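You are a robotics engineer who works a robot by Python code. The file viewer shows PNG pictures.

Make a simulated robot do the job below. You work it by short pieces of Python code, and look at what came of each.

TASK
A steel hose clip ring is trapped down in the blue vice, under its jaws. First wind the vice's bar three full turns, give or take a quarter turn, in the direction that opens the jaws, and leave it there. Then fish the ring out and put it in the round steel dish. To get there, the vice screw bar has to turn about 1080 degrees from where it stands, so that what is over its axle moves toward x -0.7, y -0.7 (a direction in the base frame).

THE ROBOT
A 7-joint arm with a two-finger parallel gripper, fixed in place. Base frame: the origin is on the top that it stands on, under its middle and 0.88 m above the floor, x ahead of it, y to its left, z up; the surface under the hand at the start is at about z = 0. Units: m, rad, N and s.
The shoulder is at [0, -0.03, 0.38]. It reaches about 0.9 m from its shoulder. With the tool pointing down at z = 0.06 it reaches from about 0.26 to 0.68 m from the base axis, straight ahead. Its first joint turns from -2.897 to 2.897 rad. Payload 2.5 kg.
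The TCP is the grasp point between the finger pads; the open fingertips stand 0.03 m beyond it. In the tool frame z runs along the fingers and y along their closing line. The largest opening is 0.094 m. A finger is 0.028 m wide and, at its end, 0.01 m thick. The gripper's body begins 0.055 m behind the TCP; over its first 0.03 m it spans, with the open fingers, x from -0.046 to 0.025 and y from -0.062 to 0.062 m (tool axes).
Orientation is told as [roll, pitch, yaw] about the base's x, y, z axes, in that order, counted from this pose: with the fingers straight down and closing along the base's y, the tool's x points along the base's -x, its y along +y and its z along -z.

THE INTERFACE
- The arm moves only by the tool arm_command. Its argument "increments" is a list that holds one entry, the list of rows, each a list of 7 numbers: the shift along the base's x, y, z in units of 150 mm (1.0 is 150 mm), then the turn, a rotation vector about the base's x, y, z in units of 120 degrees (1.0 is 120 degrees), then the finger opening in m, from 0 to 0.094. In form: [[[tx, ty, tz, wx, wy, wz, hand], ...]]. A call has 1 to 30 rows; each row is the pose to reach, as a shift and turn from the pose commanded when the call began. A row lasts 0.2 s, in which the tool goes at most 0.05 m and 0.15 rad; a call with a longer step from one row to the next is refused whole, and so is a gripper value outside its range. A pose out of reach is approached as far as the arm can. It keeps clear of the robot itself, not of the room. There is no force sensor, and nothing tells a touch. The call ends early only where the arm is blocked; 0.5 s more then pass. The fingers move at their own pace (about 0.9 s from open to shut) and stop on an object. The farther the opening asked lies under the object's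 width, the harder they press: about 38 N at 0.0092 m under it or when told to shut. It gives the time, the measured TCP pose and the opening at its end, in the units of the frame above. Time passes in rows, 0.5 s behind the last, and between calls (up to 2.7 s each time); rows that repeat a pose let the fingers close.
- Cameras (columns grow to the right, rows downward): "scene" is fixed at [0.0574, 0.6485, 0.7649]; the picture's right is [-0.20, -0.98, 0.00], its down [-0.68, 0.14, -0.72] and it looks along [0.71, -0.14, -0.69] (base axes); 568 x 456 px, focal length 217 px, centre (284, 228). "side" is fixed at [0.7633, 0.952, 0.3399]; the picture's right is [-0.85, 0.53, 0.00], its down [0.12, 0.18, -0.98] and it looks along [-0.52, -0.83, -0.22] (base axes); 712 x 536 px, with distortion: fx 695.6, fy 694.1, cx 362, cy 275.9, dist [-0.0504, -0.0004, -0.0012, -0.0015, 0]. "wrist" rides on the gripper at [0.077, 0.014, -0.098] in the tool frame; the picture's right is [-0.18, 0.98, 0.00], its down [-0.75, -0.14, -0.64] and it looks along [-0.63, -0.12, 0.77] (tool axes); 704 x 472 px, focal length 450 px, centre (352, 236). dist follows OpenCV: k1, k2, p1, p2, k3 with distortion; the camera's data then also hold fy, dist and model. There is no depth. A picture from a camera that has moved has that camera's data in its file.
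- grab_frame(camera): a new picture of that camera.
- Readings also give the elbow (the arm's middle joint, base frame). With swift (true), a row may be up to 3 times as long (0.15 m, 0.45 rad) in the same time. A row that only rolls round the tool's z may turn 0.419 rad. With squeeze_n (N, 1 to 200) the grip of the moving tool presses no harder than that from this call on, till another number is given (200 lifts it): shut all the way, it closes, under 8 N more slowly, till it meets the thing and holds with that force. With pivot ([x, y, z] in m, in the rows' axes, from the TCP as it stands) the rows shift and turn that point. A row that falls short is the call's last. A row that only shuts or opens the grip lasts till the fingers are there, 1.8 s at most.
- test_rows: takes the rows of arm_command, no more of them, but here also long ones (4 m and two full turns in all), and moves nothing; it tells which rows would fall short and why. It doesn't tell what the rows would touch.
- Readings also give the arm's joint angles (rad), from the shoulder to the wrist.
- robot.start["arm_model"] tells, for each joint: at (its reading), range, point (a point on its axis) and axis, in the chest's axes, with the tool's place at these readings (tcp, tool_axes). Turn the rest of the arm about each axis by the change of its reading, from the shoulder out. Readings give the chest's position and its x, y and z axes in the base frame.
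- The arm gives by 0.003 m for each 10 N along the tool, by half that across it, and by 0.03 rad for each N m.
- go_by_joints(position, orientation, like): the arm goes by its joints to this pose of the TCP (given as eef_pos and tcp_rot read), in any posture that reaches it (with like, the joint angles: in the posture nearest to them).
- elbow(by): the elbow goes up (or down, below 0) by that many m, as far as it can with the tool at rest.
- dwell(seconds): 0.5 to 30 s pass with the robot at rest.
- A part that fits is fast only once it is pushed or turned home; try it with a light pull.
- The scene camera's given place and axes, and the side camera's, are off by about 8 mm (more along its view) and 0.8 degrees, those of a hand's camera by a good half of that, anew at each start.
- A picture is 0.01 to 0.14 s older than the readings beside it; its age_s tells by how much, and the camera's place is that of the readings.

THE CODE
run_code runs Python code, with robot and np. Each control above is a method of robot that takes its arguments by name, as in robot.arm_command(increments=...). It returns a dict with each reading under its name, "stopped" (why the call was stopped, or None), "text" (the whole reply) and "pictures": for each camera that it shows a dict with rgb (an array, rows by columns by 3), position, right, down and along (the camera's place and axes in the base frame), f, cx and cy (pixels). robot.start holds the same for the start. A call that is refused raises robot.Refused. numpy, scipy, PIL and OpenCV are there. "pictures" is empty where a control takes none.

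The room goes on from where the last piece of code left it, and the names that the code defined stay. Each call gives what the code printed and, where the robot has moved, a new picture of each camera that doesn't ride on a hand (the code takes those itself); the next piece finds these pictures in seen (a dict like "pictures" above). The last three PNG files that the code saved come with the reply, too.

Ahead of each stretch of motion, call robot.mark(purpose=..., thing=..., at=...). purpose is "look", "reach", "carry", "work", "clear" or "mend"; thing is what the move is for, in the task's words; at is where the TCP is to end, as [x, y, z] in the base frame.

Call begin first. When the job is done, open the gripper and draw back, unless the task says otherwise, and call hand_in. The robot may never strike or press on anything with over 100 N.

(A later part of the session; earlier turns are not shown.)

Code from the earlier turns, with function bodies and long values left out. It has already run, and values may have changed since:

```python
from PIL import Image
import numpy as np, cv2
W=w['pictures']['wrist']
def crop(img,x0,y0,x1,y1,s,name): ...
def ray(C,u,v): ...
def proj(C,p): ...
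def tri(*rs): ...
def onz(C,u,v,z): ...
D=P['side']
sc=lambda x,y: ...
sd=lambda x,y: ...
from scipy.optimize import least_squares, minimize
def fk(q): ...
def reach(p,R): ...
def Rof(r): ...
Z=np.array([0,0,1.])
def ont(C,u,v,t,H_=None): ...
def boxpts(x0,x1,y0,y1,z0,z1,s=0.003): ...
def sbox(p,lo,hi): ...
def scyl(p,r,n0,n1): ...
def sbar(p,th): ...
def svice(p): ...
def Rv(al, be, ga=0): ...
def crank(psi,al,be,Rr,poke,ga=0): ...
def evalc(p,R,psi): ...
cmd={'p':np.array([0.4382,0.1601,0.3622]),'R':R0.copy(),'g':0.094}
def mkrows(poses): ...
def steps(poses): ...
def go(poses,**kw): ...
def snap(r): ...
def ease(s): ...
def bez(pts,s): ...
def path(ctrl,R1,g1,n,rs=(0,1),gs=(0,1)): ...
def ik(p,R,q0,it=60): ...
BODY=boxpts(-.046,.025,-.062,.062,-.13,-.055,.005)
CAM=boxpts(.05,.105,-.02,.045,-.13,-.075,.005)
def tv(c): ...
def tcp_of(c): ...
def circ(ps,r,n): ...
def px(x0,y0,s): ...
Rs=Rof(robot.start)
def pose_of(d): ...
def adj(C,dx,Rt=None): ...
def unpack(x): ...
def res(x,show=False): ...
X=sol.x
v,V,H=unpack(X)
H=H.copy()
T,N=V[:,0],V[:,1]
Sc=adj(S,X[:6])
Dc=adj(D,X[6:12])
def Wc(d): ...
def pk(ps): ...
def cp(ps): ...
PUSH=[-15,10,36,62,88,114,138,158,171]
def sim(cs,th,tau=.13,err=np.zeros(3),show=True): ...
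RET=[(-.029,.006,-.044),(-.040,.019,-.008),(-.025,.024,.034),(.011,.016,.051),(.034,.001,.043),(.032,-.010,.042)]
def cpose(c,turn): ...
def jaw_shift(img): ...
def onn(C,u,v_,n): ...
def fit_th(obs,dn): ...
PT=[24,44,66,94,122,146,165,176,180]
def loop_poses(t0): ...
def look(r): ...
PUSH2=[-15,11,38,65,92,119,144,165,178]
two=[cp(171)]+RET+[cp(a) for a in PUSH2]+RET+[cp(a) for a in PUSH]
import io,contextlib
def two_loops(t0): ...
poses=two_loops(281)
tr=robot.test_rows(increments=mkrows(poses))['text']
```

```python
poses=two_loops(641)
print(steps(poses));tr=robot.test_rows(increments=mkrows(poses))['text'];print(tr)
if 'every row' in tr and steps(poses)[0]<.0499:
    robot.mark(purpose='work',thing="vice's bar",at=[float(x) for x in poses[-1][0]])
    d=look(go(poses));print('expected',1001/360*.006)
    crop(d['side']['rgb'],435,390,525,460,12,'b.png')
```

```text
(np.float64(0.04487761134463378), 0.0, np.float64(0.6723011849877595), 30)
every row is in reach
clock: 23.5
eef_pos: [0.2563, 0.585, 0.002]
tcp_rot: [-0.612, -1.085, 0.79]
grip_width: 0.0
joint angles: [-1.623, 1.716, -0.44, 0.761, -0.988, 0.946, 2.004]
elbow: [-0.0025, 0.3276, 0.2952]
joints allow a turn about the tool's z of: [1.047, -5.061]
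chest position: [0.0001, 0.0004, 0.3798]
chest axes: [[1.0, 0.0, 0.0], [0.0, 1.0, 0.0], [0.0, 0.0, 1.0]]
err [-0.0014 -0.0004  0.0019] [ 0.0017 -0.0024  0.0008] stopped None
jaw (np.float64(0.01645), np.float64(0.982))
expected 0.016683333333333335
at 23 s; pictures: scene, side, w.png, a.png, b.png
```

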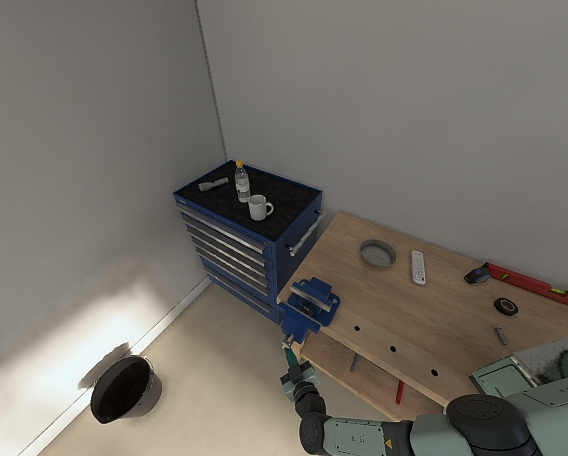

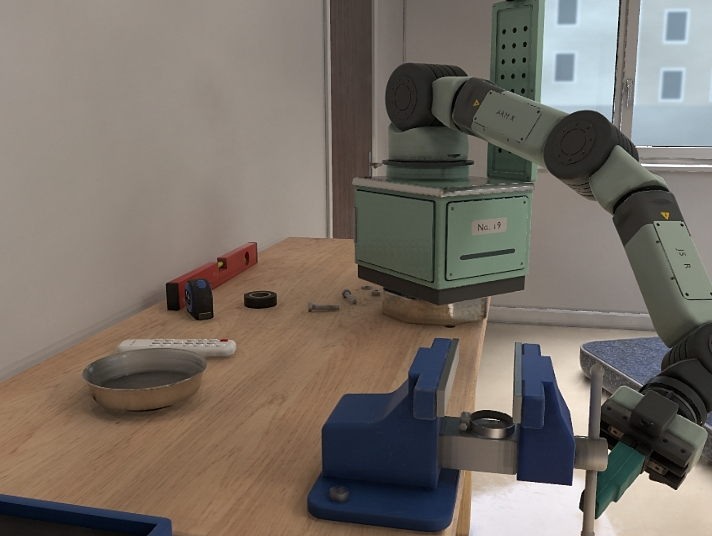

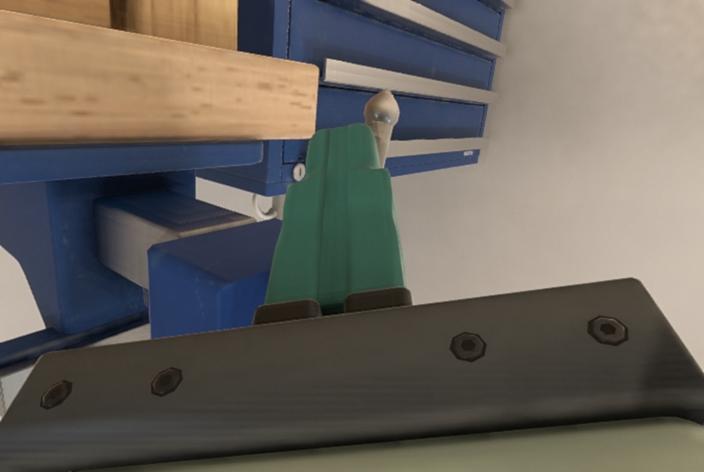

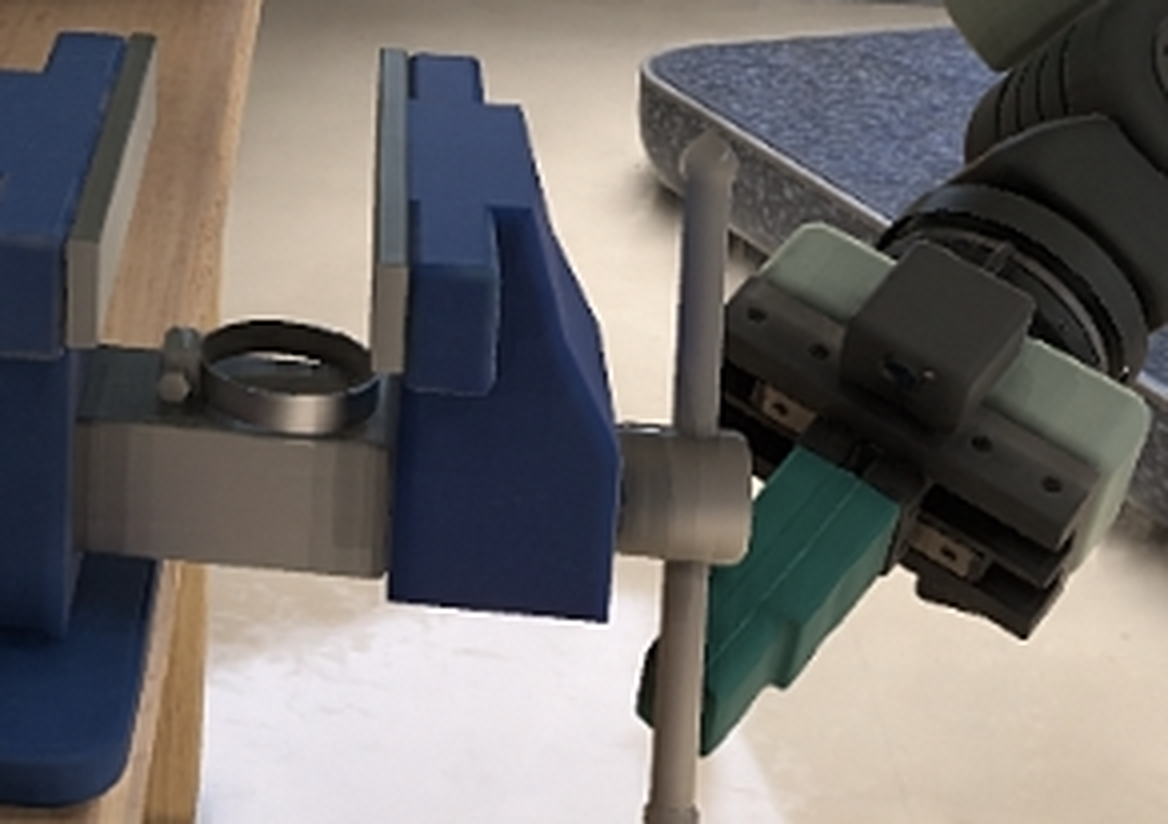

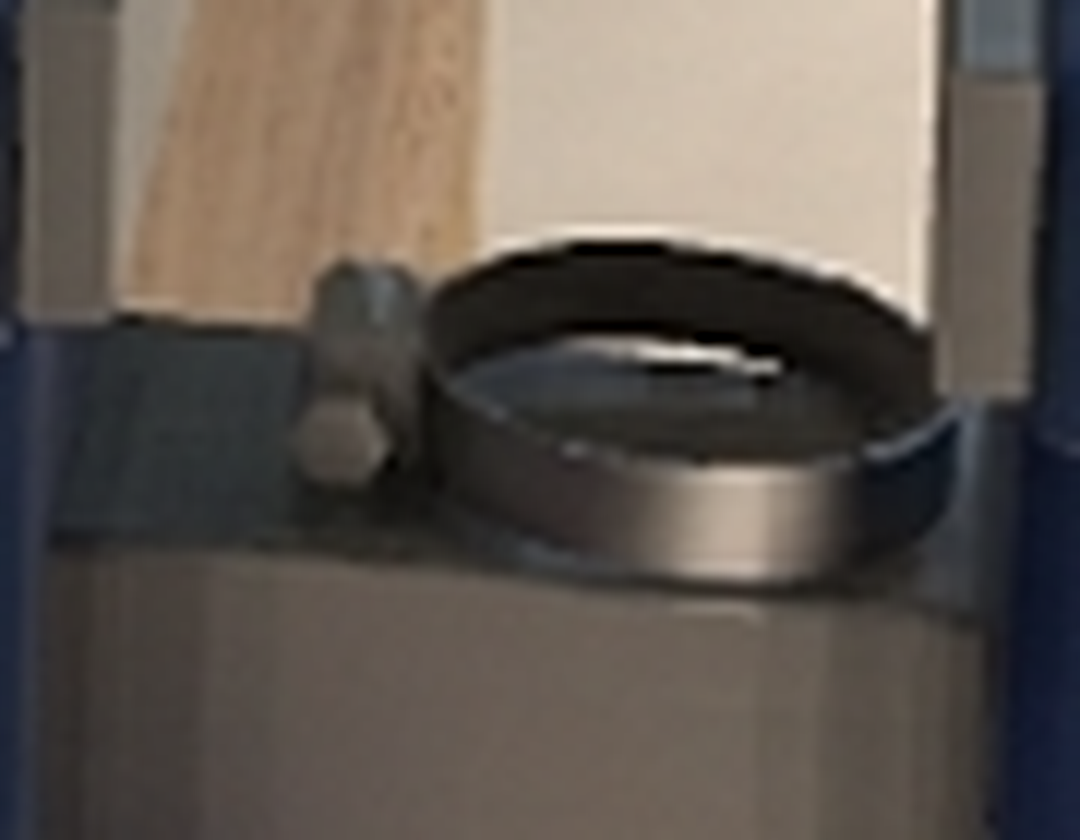

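```python
for pe in(64,67,70,73):
    print(pe,sim([cp(171)]+RET+[cp(a) for a in(-15,9,32,52,pe-4,pe)],11,show=False))
# ring from the side picture
b=px(435,390,12);dn=1001/360*.006
print('slide near top edge',[ont(Dc,*b(500,570),t) for t in(.018,.02,.022)],'far',[ont(Dc,*b(230,322),-t) for t in(.018,.02,.022)])
rim=[b(*q) for q in[(424,335),(470,280),(560,246),(650,239),(760,255),(860,290),(925,325),(962,392),(900,440),(830,462),(740,467),(640,458),(540,430),(460,385)]]
def rres(x):
    pts=np.array([V.T@(onz(Dc,*u,H[2]+x[3])-H) for u in rim]);e=np.hypot(pts[:,0]-x[0],pts[:,1]-x[1])-x[2]
    return e
for z in(.026,.028,.030):
    s=least_squares(lambda x:rres(np.r_[x,z]),[0,-.075,.02]);print(z,s.x,np.abs(s.fun).max())
print('band',ont(Dc,*b(740,467),.02),ont(Dc,*b(745,585),.02),'housing',ont(Dc,*b(312,340),0),'head',ont(Dc,*b(293,440),.016),'plates',v['nf'],v['nm']+dn)
```

```text
64 (86.0, np.float64(0.008609923242930424))
67 (89.0, np.float64(0.008609923242930424))
70 (92.0, np.float64(0.008609923242930424))
73 (95.0, np.float64(0.008609923242930424))
slide near top edge [array([ 0.018 , -0.0867,  0.0145]), array([ 0.02  , -0.0866,  0.0154]), array([ 0.022 , -0.0865,  0.0164])] far [array([-0.018 , -0.1103,  0.0167]), array([-0.02  , -0.1104,  0.0158]), array([-0.022 , -0.1106,  0.0149])]
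0.026 [ 0.0015 -0.0737  0.0201] 0.0013509710122268856
0.028 [ 0.006  -0.0736  0.0199] 0.0013408411718403151
0.03 [ 0.0105 -0.0735  0.0198] 0.0013307088134134684
band [ 0.02   -0.0694  0.0254] [ 0.02   -0.0686  0.0159] housing [ 0.     -0.1025  0.0238] head [ 0.016  -0.1026  0.0227] plates -0.11138811648818397 -0.056160048270521255
at 23 s; pictures: none, as the robot has not moved
```

```python
poses=[cpose(c,1001) for c in RET]+[cpose(cp(a),1001+b_) for a,b_ in zip((-15,9,32,52,64,68),(24,43,60,70,76,79))]
print(steps(poses));tr=robot.test_rows(increments=mkrows(poses))['text'];print(tr)
if 'every row' in tr and steps(poses)[0]<.0499:
    robot.mark(purpose='work',thing="vice's bar",at=[float(x) for x in poses[-1][0]])
    d=look(go(poses));print('expected',1080/360*.006)
    crop(d['side']['rgb'],435,390,525,460,12,'b.png')
```

```text
(np.float64(0.04487761134463374), 0.0, np.float64(0.6688471247137829), 12)
every row is in reach
clock: 26.2
eef_pos: [0.2289, 0.556, 0.0771]
tcp_rot: [-0.61, -1.087, 0.79]
grip_width: 0.0
joint angles: [-1.772, 1.442, -0.478, 1.227, -1.054, 0.841, 2.157]
elbow: [-0.0583, 0.3335, 0.3954]
joints allow a turn about the tool's z of: [0.873, -5.236]
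chest position: [0.0001, 0.0004, 0.3798]
chest axes: [[1.0, 0.0, 0.0], [0.0, 1.0, 0.0], [0.0, 0.0, 1.0]]
err [0.0006 0.0005 0.0012] [ 0.0038 -0.0032  0.0026] stopped None
jaw (np.float64(0.01775), np.float64(0.98))
expected 0.018000000000000002
at 26 s; pictures: scene, side, w.png, a.png, b.png
```

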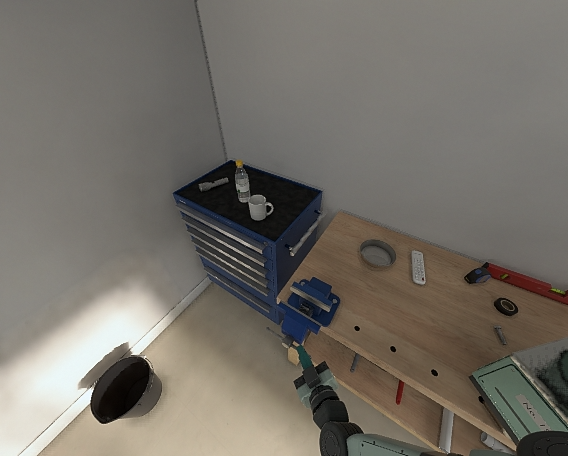

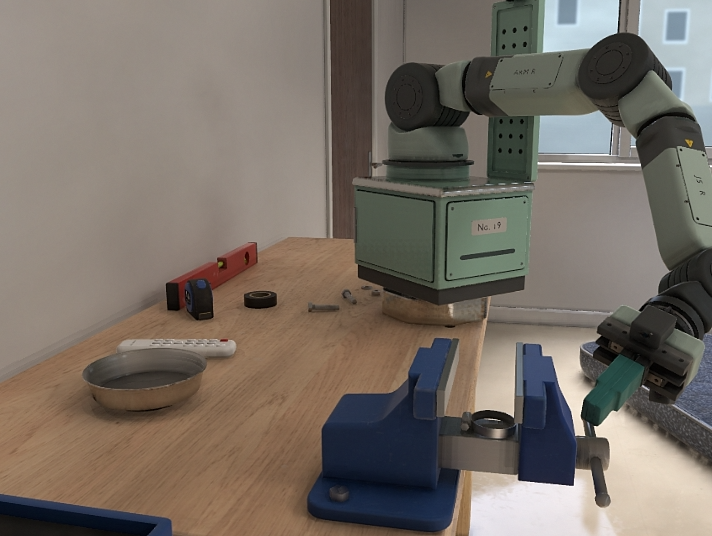

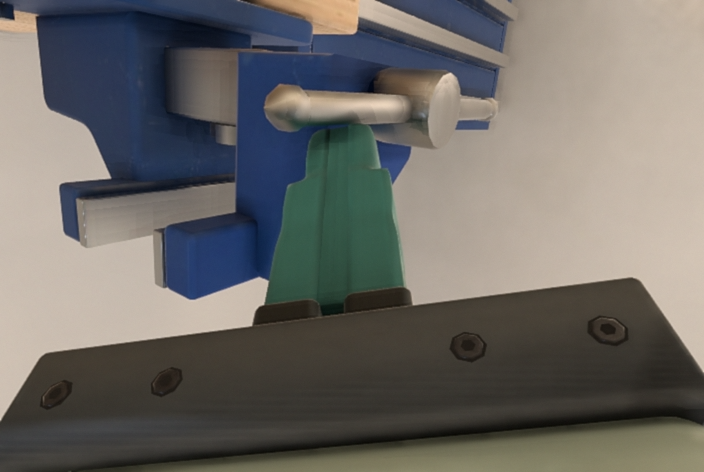

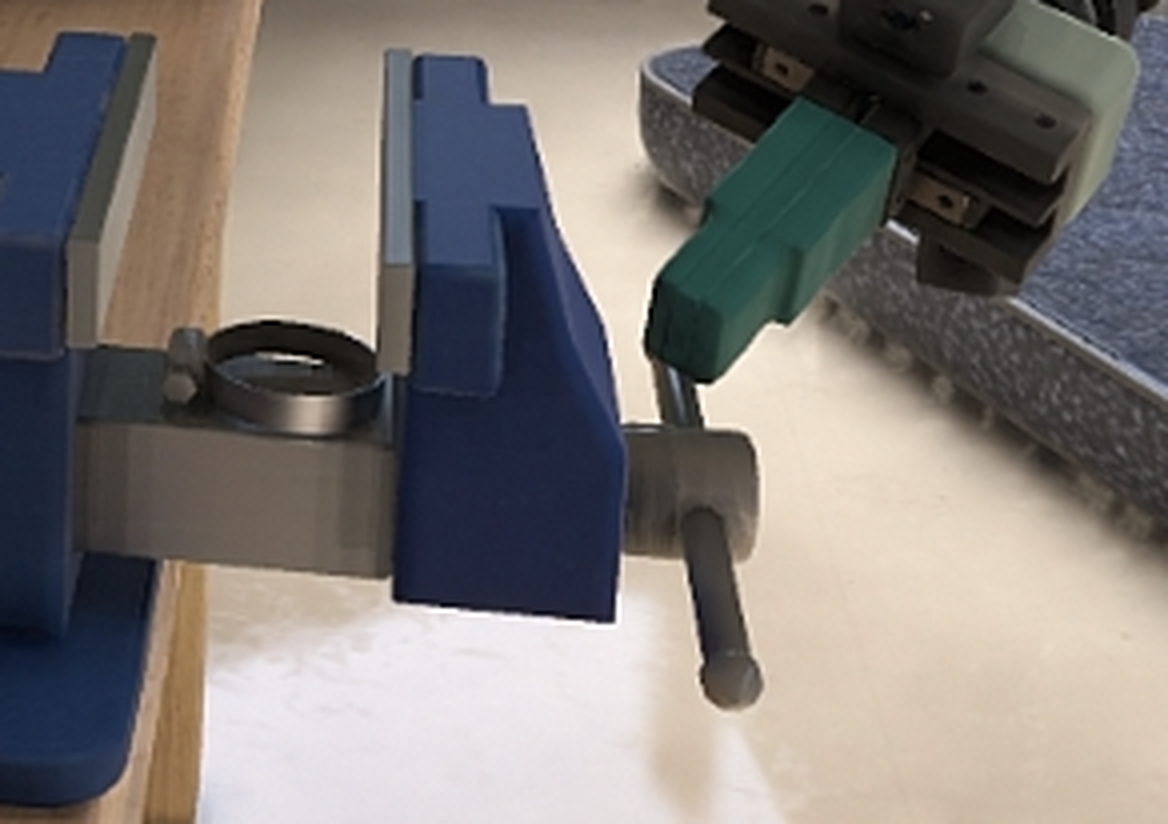

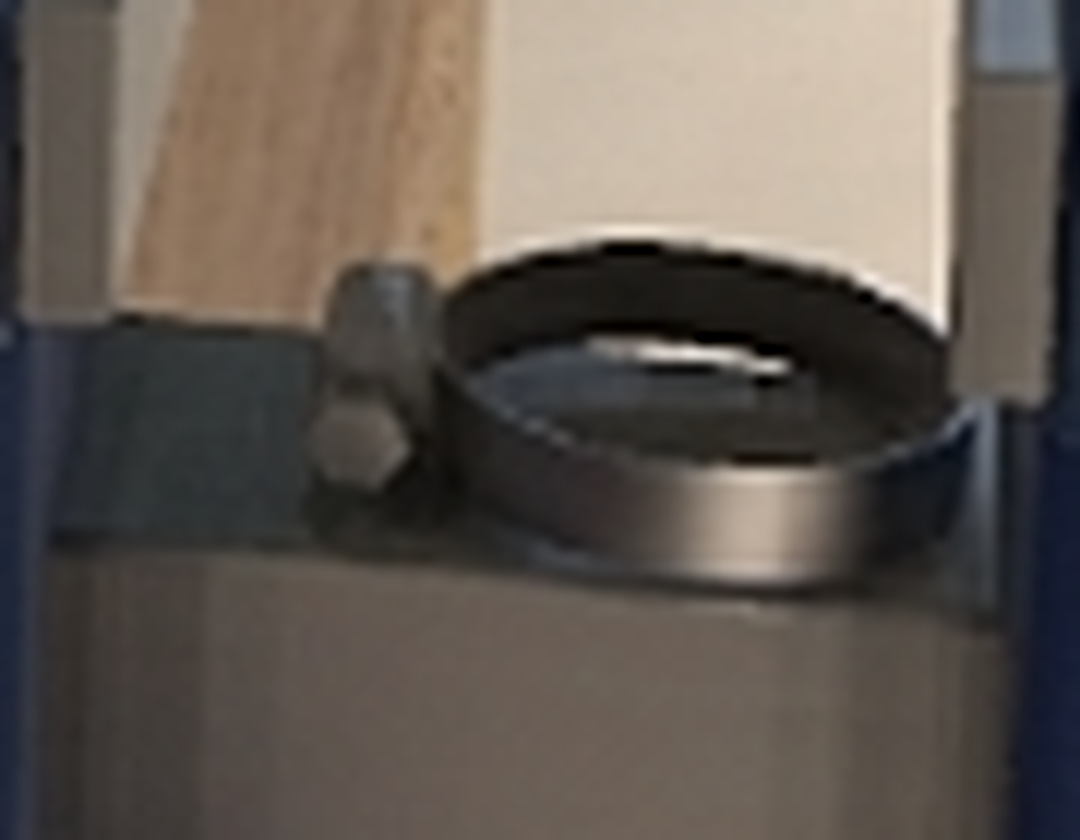

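```python
DN=0.0179
print(fit_th([(Wc(d),1,np.array([287,108])),(Wc(d),-1,np.array([487,109])),(Dc,-1,px(420,330,4)(731,680))],DN))
def handpts(g):
    out=[BODY,CAM]
    for s in(1,-1):
        for a in(boxpts(-.014,.014,0,.0105,.001,.03,.002),boxpts(-.015,.015,0,.016,-.044,.001,.003),boxpts(-.016,.016,0,.021,-.055,-.044)):
            a=a.copy();a[:,1]=s*(a[:,1]+g/2);out.append(a)
    return np.vstack(out)
def sall(p):
    q=p-[0,DN,0]
    mov=np.minimum.reduce([scyl(q,.015,-.0185,.012),sbox(q,[-.033,-.067,-.02],[.033,-.0185,.03]),sbox(q,[-.033,-.067,0],[.033,-.03,.079]),sbox(q,[-.071,-.0728,.054],[.071,-.047,.079])])
    fix=np.minimum.reduce([sbox(p,[-.071,-.137,.054],[.071,-.1114,.079]),sbox(p,[-.036,-.22,-.04],[.036,-.117,.079]),sbox(p,[-.0205,-.12,-.016],[.0205,-.04,.0156])])
    return np.minimum(mov,fix),sbar(q,np.radians(93))
def report(poses):
    for p,R,g in poses:
        a,b_=sall((handpts(g)@R.T+p-H)@V);print(V.T@(p-H),round(g,3),round(a.min(),4),round(b_.min(),4),round(reach(p,R),3))
RG=np.stack([N,T,-Z],1)
Wp=lambda *c:H+V@np.array(c,float)
hov=Wp(0,-.0755,.097+.03)
poses=path([cmd['p']+V@[-.015,.02,.085],hov+V@[-.02,.03,.07],hov],RG,0.064,16,rs=(.05,.95),gs=(.25,.7))
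print(steps(poses));report(poses);print(robot.test_rows(increments=mkrows(poses))['text'])
```

```text
(np.float64(88.94614737704507), array([ 0.2007,  2.5407, -1.3461,  3.1192,  0.244 , -3.0184]))
(np.float64(0.019307476752316814), 0.14607710492978906, np.float64(0.6585287816269261), 16)
[-0.0682  0.0357  0.0366] 0.0 0.0188 0.0102 0.606
[-0.0692  0.0367  0.0474] 0.0 0.0242 0.0202 0.605
[-0.0693  0.0365  0.0608] 0.0 0.0259 0.0323 0.605
[-0.0681  0.034   0.0762] 0.0 0.0238 0.0458 0.605
[-0.0652  0.0288  0.0924] 0.009 0.0205 0.0601 0.607
[-0.0606  0.0209  0.1086] 0.018 0.0223 0.0745 0.609
[-0.0542  0.0104  0.1236] 0.027 0.0218 0.0884 0.613
[-0.0467 -0.0019  0.1362] 0.036 0.0254 0.1009 0.619
[-0.0384 -0.0153  0.1457] 0.044 0.0324 0.1115 0.625
[-0.03   -0.0287  0.1515] 0.053 0.0376 0.1195 0.632
[-0.0221 -0.0413  0.1533] 0.062 0.0394 0.1246 0.639
[-0.0151 -0.0523  0.1513] 0.064 0.0383 0.1269 0.645
[-0.0093 -0.0613  0.1464] 0.064 0.0347 0.1268 0.651
[-0.0049 -0.068   0.1398] 0.064 0.0295 0.1247 0.654
[-0.0019 -0.0727  0.1327] 0.064 0.0239 0.1218 0.657
[ 0.     -0.0755  0.127 ] 0.064 0.0192 0.119 0.659
every row is in reach
at 26 s; pictures: scene, side
```

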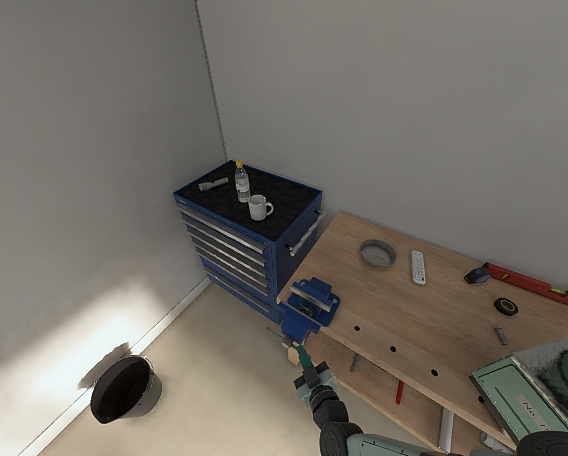

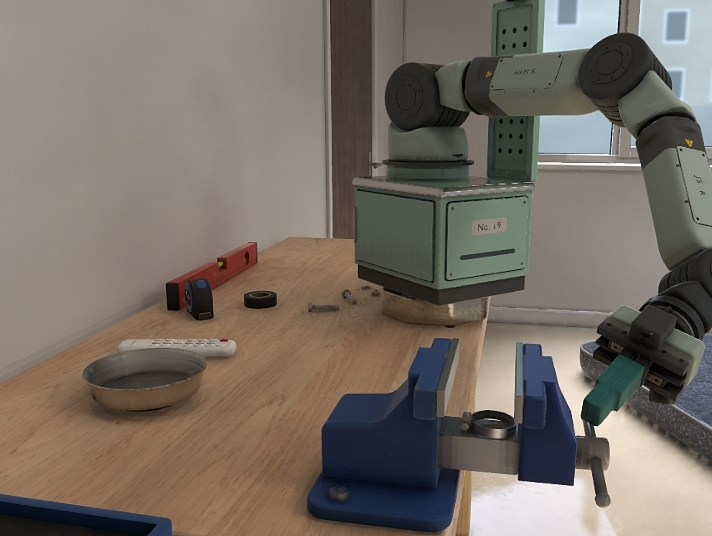

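```python
robot.mark(purpose='reach',thing='hose clip ring',at=[float(x) for x in hov])
r=go(poses);d=snap(r)
Image.fromarray(d['wrist']['rgb']).save('w.png');crop(d['side']['rgb'],400,260,630,520,4,'a.png');crop(d['wrist']['rgb'],200,0,480,200,4,'b.png')
print('jaw',jaw_shift(d['side']['rgb']))
```

```text
clock: 30.5
eef_pos: [0.3522, 0.5257, 0.1732]
tcp_rot: [0.001, 0.002, -0.784]
grip_width: 0.0643
joint angles: [-0.967, 1.164, 0.094, 0.871, -0.096, 1.108, 1.833]
elbow: [0.1972, 0.26, 0.4925]
joints allow a turn about the tool's z of: [1.396, -5.236]
chest position: [0.0001, 0.0004, 0.3798]
chest axes: [[1.0, 0.0, 0.0], [0.0, 1.0, 0.0], [0.0, 0.0, 1.0]]
err [-0.0012  0.     -0.0005] [ 0.0021  0.0007 -0.0014] stopped None
jaw (np.float64(0.01775), np.float64(0.985))
at 31 s; pictures: scene, side, w.png, a.png, b.png
```

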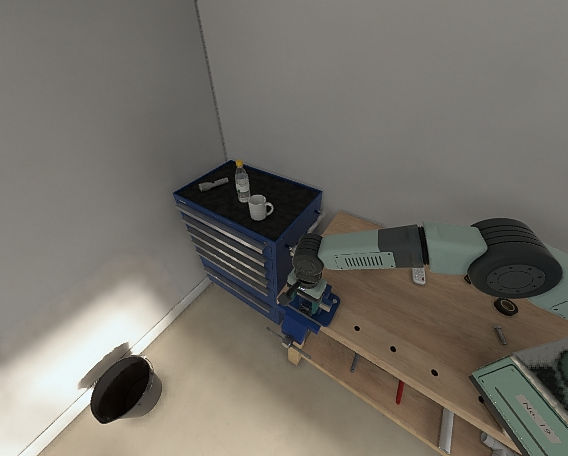

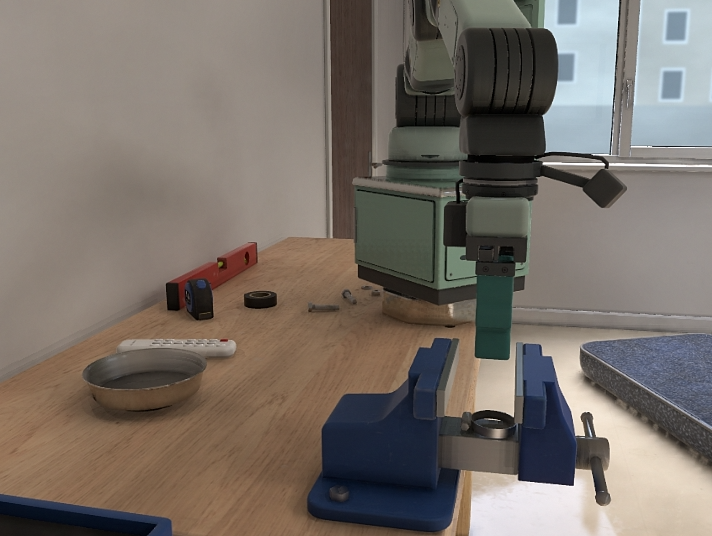

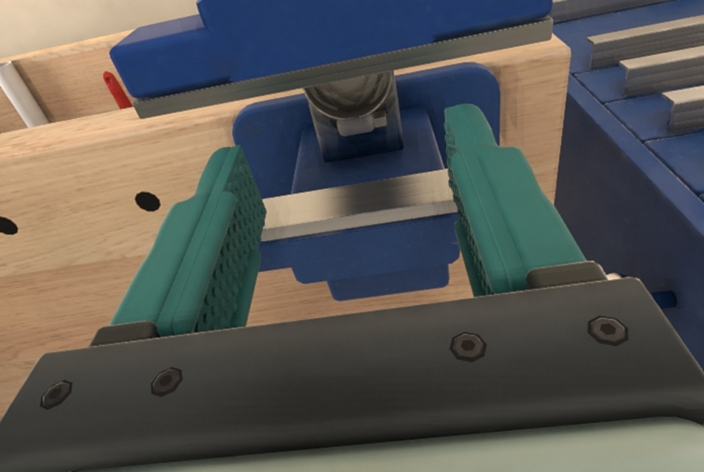

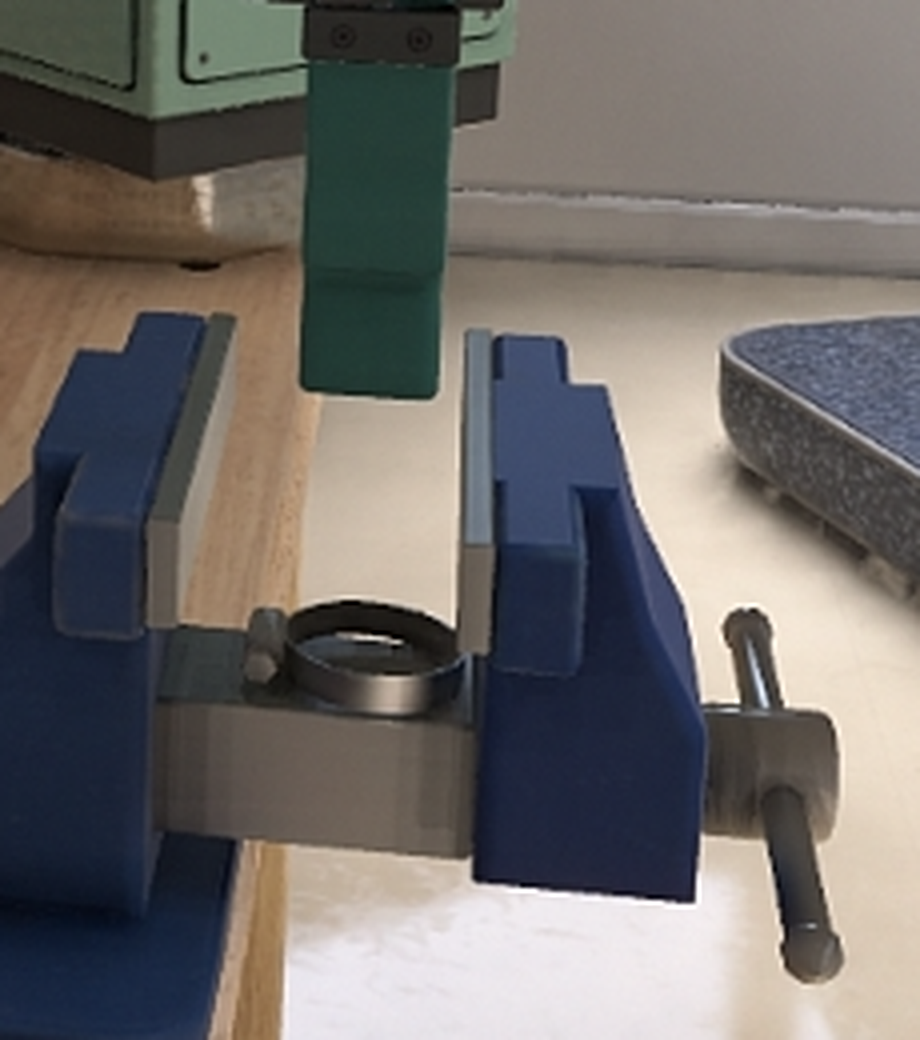

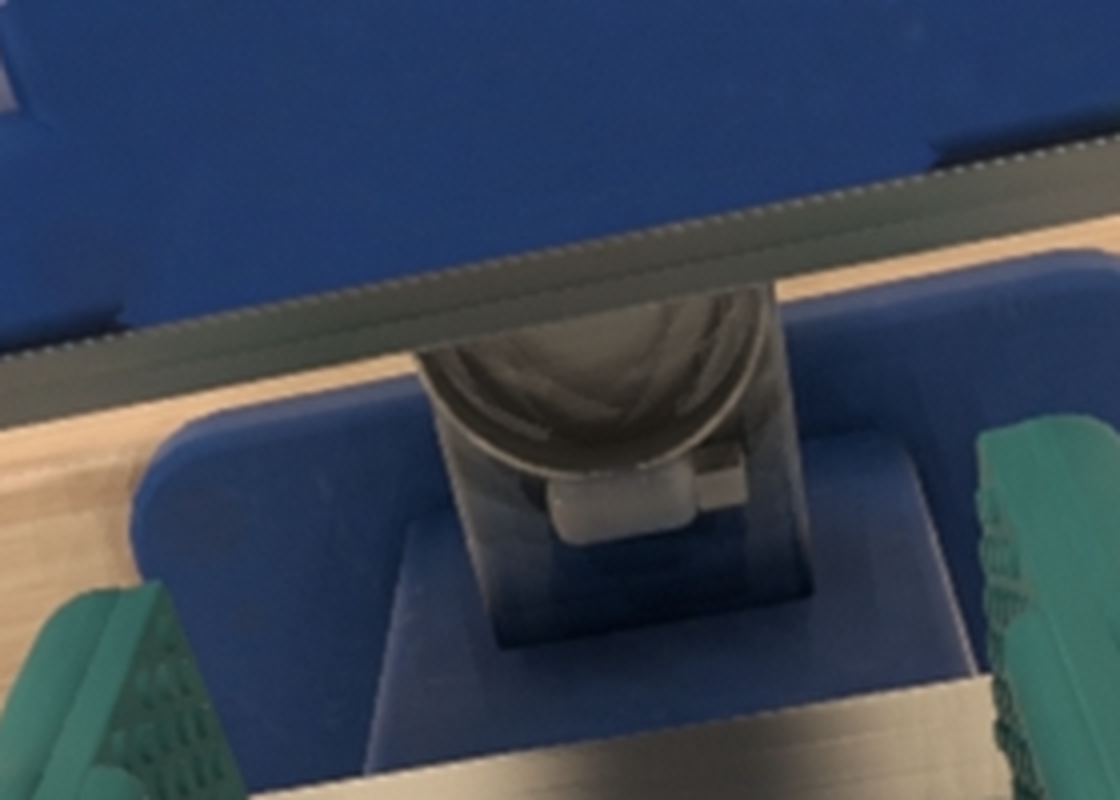

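```python
W2=Wc(d);p2,R2=pose_of(d);wb=px(200,0,4);sa=px(400,260,4)
vz=lambda C,u,z:V.T@(onz(C,*u,H[2]+z)-H)
pts=np.array([vz(W2,wb(*q),.0254) for q in[(418,362),(445,412),(490,452),(545,473),(600,476),(660,462),(715,425),(752,375),(769,320)]])
s=least_squares(lambda x:np.hypot(pts[:,0]-x[0],pts[:,1]-x[1])-x[2],[0,-.073,.02]);print('ring',s.x,s.fun)
print('housing',vz(W2,wb(565,546),.025),vz(W2,wb(690,528),.025),'head',vz(W2,wb(748,503),.024))
print('mov plate',vz(W2,(139,118),v['zt']),vz(W2,(551,39),v['zt']),v['nm']+DN)
print('fix plate',vz(W2,(263,241),v['zt']),vz(W2,(456,212),v['zt']),v['nf'])
print('slide',vz(W2,wb(420,365),.0156),vz(W2,wb(775,290),.0156),vz(W2,wb(498,648),.0156),vz(W2,wb(815,597),.0156))
print('tcp',V.T@(p2-H))
print('side finger',ont(Dc,*sa(301,386),.041),ont(Dc,*sa(438,399),.041),ont(Dc,*sa(308,66),.046),ont(Dc,*sa(453,68),.046))
print('side plates',ont(Dc,*sa(179,524),v['w']),ont(Dc,*sa(463,544),v['w']),ont(Dc,*sa(238,316),-v['w']),ont(Dc,*sa(467,331),-v['w']))
print('wrist tips',proj(W2,p2+R2@[.0137,-.032,.03]),wb(160,582),proj(W2,p2+R2@[.0137,.032,.03]),wb(978,434))
```

```text
ring [-0.0007 -0.0733  0.0205] [-0.0002  0.0001  0.0002  0.0001 -0.0001 -0.0001 -0.0001  0.      0.0001]
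housing [-0.0093 -0.1019  0.025 ] [ 0.0062 -0.1025  0.025 ] head [ 0.0136 -0.1011  0.024 ]
mov plate [-0.0705 -0.0542  0.0782] [ 0.0689 -0.0547  0.0782] -0.05494338160385459
fix plate [-0.0461 -0.1171  0.0782] [ 0.0365 -0.1175  0.0782] -0.11138811648818397
slide [-0.0225 -0.0799  0.0156] [ 0.0205 -0.0792  0.0156] [-0.0224 -0.1196  0.0156] [ 0.0202 -0.1202  0.0156]
tcp [-0.0008 -0.0746  0.1265]
side finger [ 0.041  -0.0893  0.099 ] [ 0.041  -0.0611  0.098 ] [ 0.046  -0.0899  0.1689] [ 0.046  -0.0611  0.1698]
side plates [ 0.0701 -0.1114  0.0779] [ 0.0701 -0.0548  0.0781] [-0.0701 -0.1112  0.0779] [-0.0701 -0.0548  0.0776]
wrist tips [238.2593 141.2086] [239.625 145.125] [440.5095 104.3898] [444.125 108.125]
at 31 s; pictures: none, as the robot has not moved
```

```python
grasp=Wp(-.0003,-.076,.018+.03)
fr=[.08,.24,.45,.66,.83,.94,.99,1.0]
poses=[(hov+(grasp-hov)*f,RG,g) for f,g in zip(fr,[.064,.064,.062,.06,.058,.056,.055,.055])]+[(grasp,RG,0.0)]
print(steps(poses));report(poses[:-1])
robot.mark(purpose='reach',thing='hose clip ring',at=[float(x) for x in grasp])
r=go(poses,squeeze_n=15);d=snap(r)
Image.fromarray(d['wrist']['rgb']).save('w.png');crop(d['side']['rgb'],425,370,535,470,10,'a.png')
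```

```text
(np.float64(0.01659045189257965), 2.9901321110290955e-16, np.float64(0.6630078331139712), 9)
[-0.     -0.0755  0.1207] 0.064 0.0134 0.1143 0.659
[-0.0001 -0.0756  0.108 ] 0.064 0.0067 0.1053 0.659
[-0.0001 -0.0757  0.0914] 0.062 0.0068 0.0947 0.659
[-0.0002 -0.0758  0.0749] 0.06 0.0059 0.0859 0.66
[-0.0002 -0.0759  0.0614] 0.058 0.006 0.0805 0.662
[-0.0003 -0.076   0.0527] 0.056 0.0061 0.078 0.662
[-0.0003 -0.076   0.0488] 0.055 0.0061 0.0771 0.663
[-0.0003 -0.076   0.048 ] 0.055 0.0061 0.077 0.663
clock: 33.4
eef_pos: [0.3542, 0.5257, 0.0952]
tcp_rot: [-0.003, 0.0, -0.787]
grip_width: 0.0412
joint angles: [-0.972, 1.309, 0.084, 0.817, -0.093, 1.019, 1.827]
elbow: [0.2013, 0.2735, 0.4395]
joints allow a turn about the tool's z of: [1.396, -5.061]
chest position: [0.0001, 0.0004, 0.3798]
chest axes: [[1.0, 0.0, 0.0], [0.0, 1.0, 0.0], [0.0, 0.0, 1.0]]
err [0.0006 0.0006 0.0005] [-0.0021  0.0021 -0.0044] stopped None
at 33 s; pictures: scene, side, w.png, a.png
```

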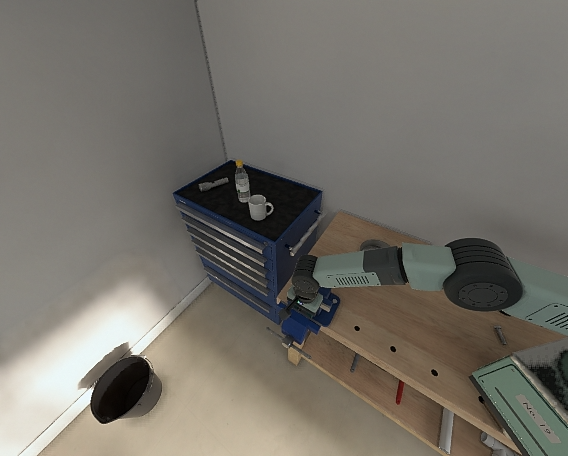

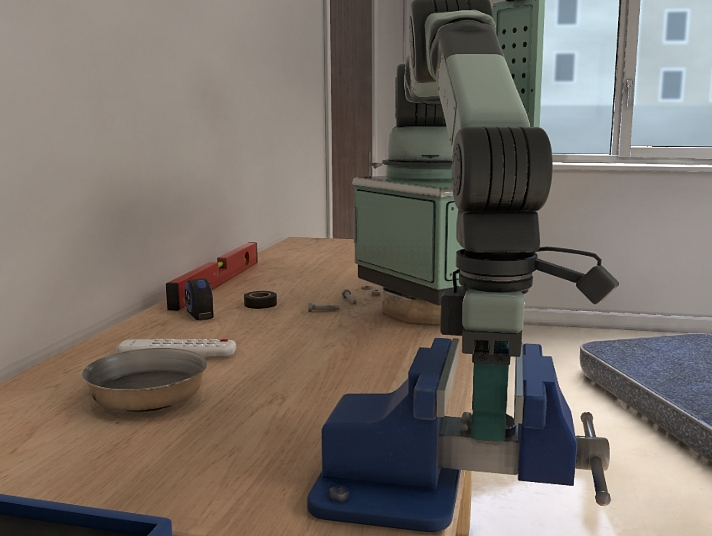

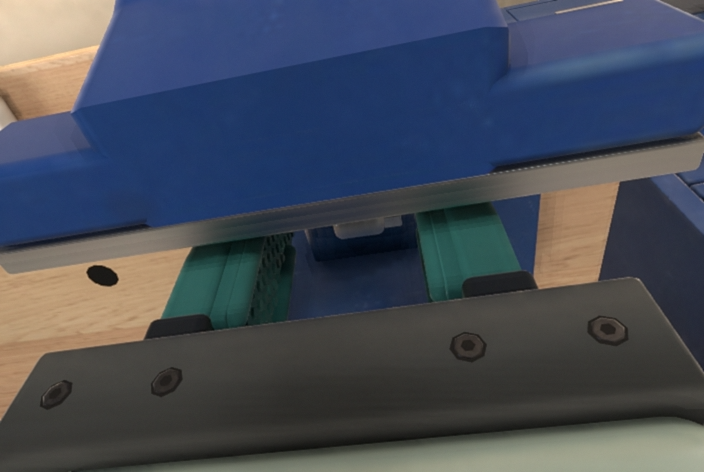

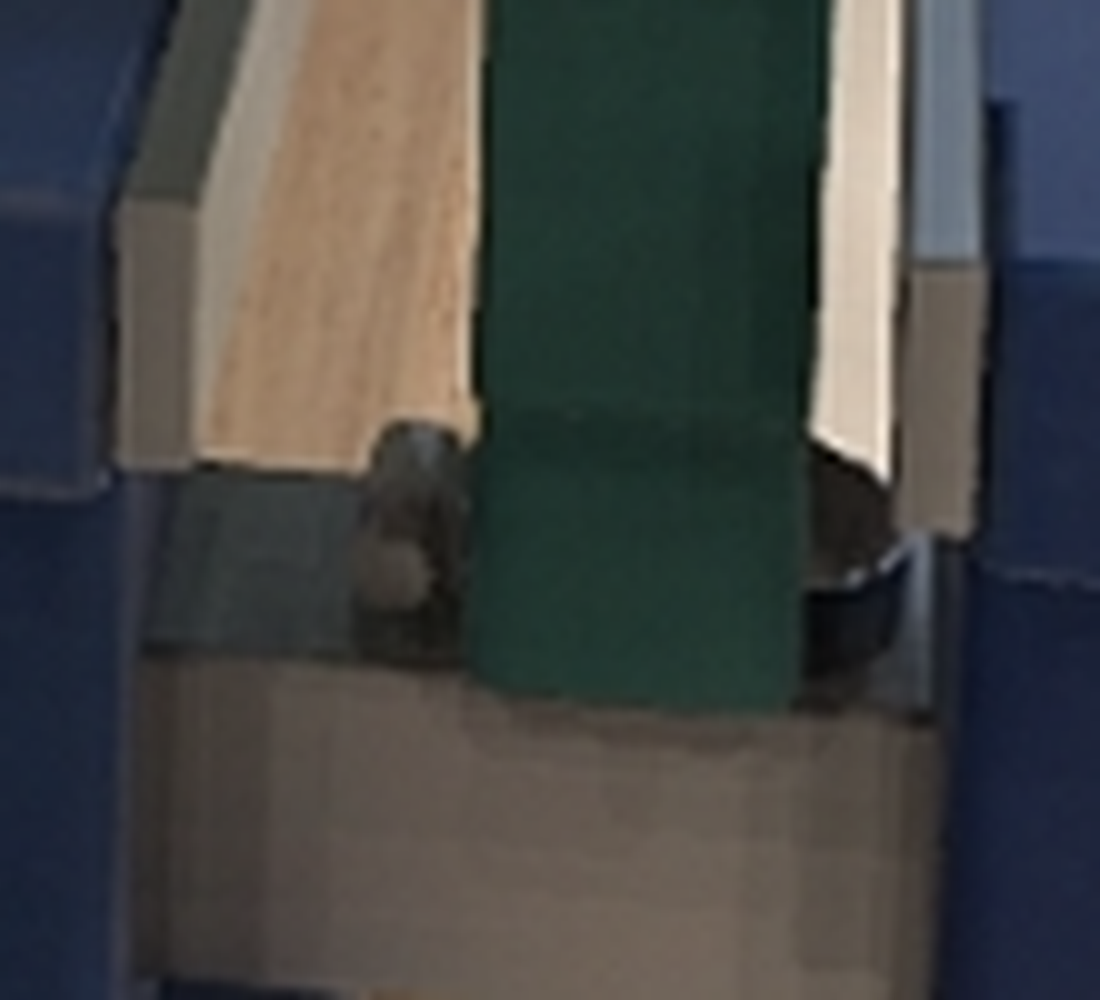

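```python
a10=px(425,370,10)
print('tip',[ont(Dc,*a10(630,708),t) for t in(.028,.030)],'edges',ont(Dc,*a10(468,640),.03),ont(Dc,*a10(800,660),.03))
print('housing',ont(Dc,*a10(368,480),0),'ring out',ont(Dc,*a10(916,545),0.0))
W0=adj(W,X[12:18],Rs)
print('hole',*tri(ray(W2,147.5,201.5),ray(Sc,*px(260,270,8)(776,467)),ray(Wc(d),102.5,275)))
print('bench corner',*tri(ray(W0,403,308),ray(Sc,340,211)))
crop(W['rgb'],250,30,430,200,5,'a.png');crop(D['rgb'],70,330,220,425,7,'b.png')
```

```text
tip [array([ 0.028 , -0.0763,  0.017 ]), array([ 0.03  , -0.0762,  0.018 ])] edges [ 0.03   -0.0905  0.0231] [ 0.03   -0.0618  0.0239]
housing [-0.     -0.1018  0.0242] ring out [ 0.     -0.052   0.0221]
hole [0.2952 0.3463 0.0023] [0.0008, 0.0003, 0.0009]
bench corner [0.8956 0.1545 0.0053] [0.0012, 0.0012]
at 33 s; pictures: a.png, b.png
```

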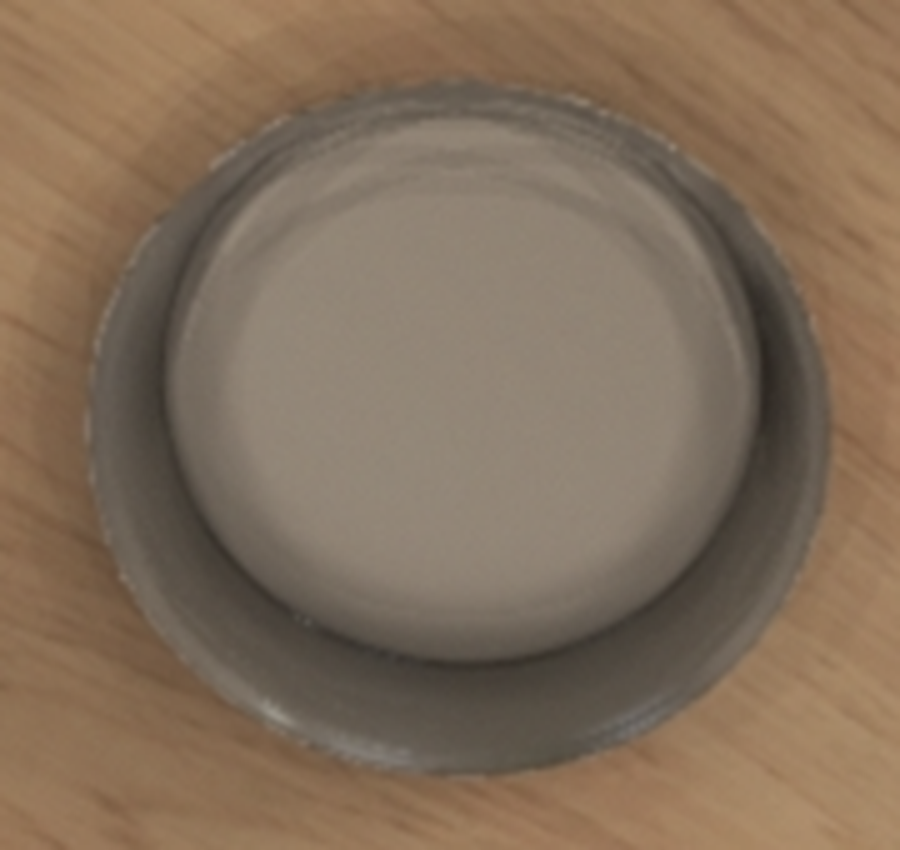

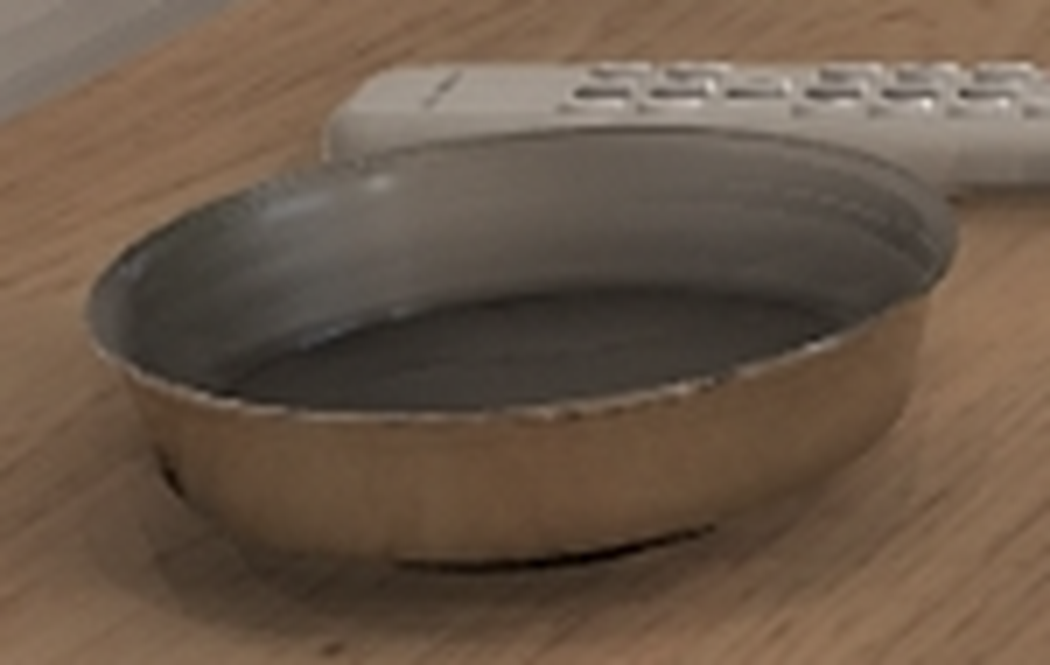

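```python
wa=px(250,30,5);sb=px(70,330,7)
def circfit(obs,x0):
    def f(x):
        out=[]
        for C,u in obs:
            a=np.linspace(0,2*np.pi,1440);pts=np.stack([x[0]+x[3]*np.cos(a),x[1]+x[3]*np.sin(a),np.full(a.size,x[2])],1)
            uu=proj(C,pts);i=np.argmin(np.linalg.norm(uu-u,axis=1));tg=uu[(i+1)%1439]-uu[i-1];tg/=np.linalg.norm(tg)
            out.append((u-uu[i])@[tg[1],-tg[0]])
        return np.array(out)
    s=least_squares(f,x0,x_scale=.01,diff_step=1e-3);return s.x,np.abs(s.fun).max()
print('rim',circfit([(W0,wa(*q)) for q in[(85,430),(150,225),(455,78),(680,150),(833,430),(740,660),(470,777),(200,680)]]+[(Dc,sb(*q)) for q in[(85,312),(250,188),(620,124),(850,155),(960,240),(800,353),(480,418),(200,398)]],[.558,.128,.04,.075]))
print('floor',circfit([(W0,wa(*q)) for q in[(165,390),(230,200),(690,185),(762,390),(680,580),(480,662),(300,615)]]+[(Dc,sb(*q)) for q in[(230,385),(380,318),(620,286),(760,296),(835,320)]],[.558,.128,.012,.063]))
```

```text
rim (array([0.5611, 0.1286, 0.0418, 0.0746]), np.float64(1.4211659868824966))
floor (array([0.5612, 0.1296, 0.0136, 0.0629]), np.float64(0.7652950202255348))
at 33 s; pictures: none, as the robot has not moved
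```

```python
lift=[(grasp+V@[0,-s_,z_],RG,0.0) for s_,z_ in[(.003,.003),(.0058,.008),(.0062,.016),(.0062,.028),(.0062,.043),(.0062,.060),(.0062,.079)]]
rel=np.array([.561,.129,.0472])+(-.003)*N*0
p0=lift[-1][0]
ctrl=[p0,p0+[0,0,.085],p0+(rel-p0)*[.6,.6,0]+[0,0,.03],rel+[0,0,.17],rel+[0,0,.075],rel]
ss=np.linspace(0,1,2000);cv=np.array([bez(ctrl,s) for s in ss]);L_=np.r_[0,np.cumsum(np.linalg.norm(np.diff(cv,axis=0),axis=1))]
sp=np.array([.022,.027,.033,.039,.044,.046,.046,.046,.046,.044,.041,.037,.032,.026,.02,.014,.008,.004]);sp*=L_[-1]/sp.sum()
car=[(np.array([np.interp(l,L_,cv[:,i]) for i in range(3)]),RG,0.0) for l in np.cumsum(sp)]
poses=lift+car;print(steps(poses))
RINGP=np.array([[.003+.0205*np.cos(a),.0205*np.sin(a),z_] for a in np.linspace(0,6.28,40) for z_ in(.0225,.0325)]+[[-.026,y_,z_] for y_ in(-.01,.014) for z_ in(.0225,.0325)])
for p,R,g in poses:
    print(p,round(sall((RINGP@R.T+p-H)@V)[0].min(),4),round(sall((handpts(.041)@R.T+p-H)@V)[0].min(),4),'to dish',round(np.linalg.norm((p-rel)[:2]),3),'ring z',round(p[2]-.0325,3))
print(robot.test_rows(increments=mkrows(poses))['text'])
```

```text
(np.float64(0.04418026805174641), 0.0, np.float64(0.6630078331139712), 25)
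[0.3557 0.523  0.0977] 0.0029 0.0054 to dish 0.444 ring z 0.065
[0.3577 0.521  0.1027] 0.0079 0.0104 to dish 0.442 ring z 0.07
[0.358  0.5207 0.1107] 0.0088 0.0123 to dish 0.441 ring z 0.078
[0.358  0.5207 0.1227] 0.0032 0.0123 to dish 0.441 ring z 0.09
[0.358  0.5207 0.1377] 0.0032 0.0133 to dish 0.441 ring z 0.105
[0.358  0.5207 0.1547] 0.0032 0.0133 to dish 0.441 ring z 0.122
[0.358  0.5207 0.1737] 0.0158 0.0224 to dish 0.441 ring z 0.141
[0.3613 0.5142 0.193 ] 0.0348 0.0382 to dish 0.434 ring z 0.161
[0.3713 0.4949 0.2066] 0.0484 0.0509 to dish 0.412 ring z 0.174
[0.3855 0.4676 0.2142] 0.056 0.0585 to dish 0.381 ring z 0.182
[0.4026 0.4345 0.2177] 0.0595 0.062 to dish 0.344 ring z 0.185
[0.4221 0.397  0.218 ] 0.0598 0.0623 to dish 0.302 ring z 0.186
[0.4424 0.3578 0.2158] 0.0607 0.0643 to dish 0.258 ring z 0.183
[0.4626 0.3188 0.2114] 0.0821 0.0855 to dish 0.214 ring z 0.179
[0.4827 0.28   0.2047] 0.1157 0.1182 to dish 0.17 ring z 0.172
[0.5026 0.2417 0.1952] 0.1535 0.1554 to dish 0.127 ring z 0.163
[0.5211 0.2061 0.1822] 0.1907 0.1644 to dish 0.087 ring z 0.15
[0.5372 0.1749 0.1646] 0.2244 0.1757 to dish 0.052 ring z 0.132
[0.5496 0.151  0.1415] 0.2511 0.1846 to dish 0.025 ring z 0.109
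[0.5569 0.137  0.1153] 0.2669 0.1879 to dish 0.009 ring z 0.083
[0.5599 0.1312 0.0913] 0.2734 0.1874 to dish 0.002 ring z 0.059
[0.5608 0.1294 0.0722] 0.2754 0.1862 to dish 0.0 ring z 0.04
[0.561  0.129  0.0587] 0.2758 0.1855 to dish 0.0 ring z 0.026
[0.561 0.129 0.051] 0.2759 0.1854 to dish 0.0 ring z 0.019
[0.561  0.129  0.0472] 0.2759 0.1854 to dish 0.0 ring z 0.015
every row is in reach
at 33 s; pictures: scene, side
```

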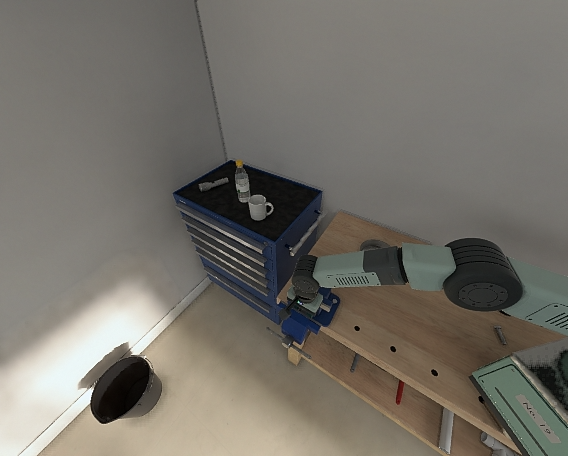

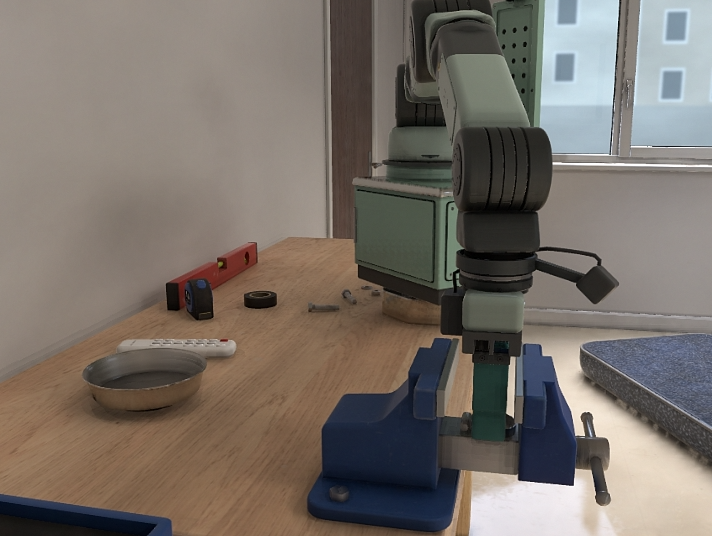

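```python
robot.mark(purpose='carry',thing='hose clip ring',at=[float(x) for x in rel])
r=go(poses);d=snap(r)
Image.fromarray(d['wrist']['rgb']).save('w.png');crop(d['side']['rgb'],70,300,220,425,7,'a.png')
print('jaw',jaw_shift(d['side']['rgb']))
```

```text
clock: 38.8
eef_pos: [0.5608, 0.1299, 0.048]
tcp_rot: [-0.003, 0.002, -0.787]
grip_width: 0.0412
joint angles: [-0.22, 1.187, 0.098, 1.288, -0.143, 0.675, 1.155]
elbow: [0.3433, 0.0515, 0.4837]
joints allow a turn about the tool's z of: [2.443, -4.712]
chest position: [0.0001, 0.0004, 0.3798]
chest axes: [[1.0, 0.0, 0.0], [0.0, 1.0, 0.0], [0.0, 0.0, 1.0]]
err [-0.0002  0.0009  0.0008] [-0.0007  0.0035 -0.0044] stopped None
jaw (np.float64(0.018), np.float64(0.946))
at 39 s; pictures: scene, side, w.png, a.png
```

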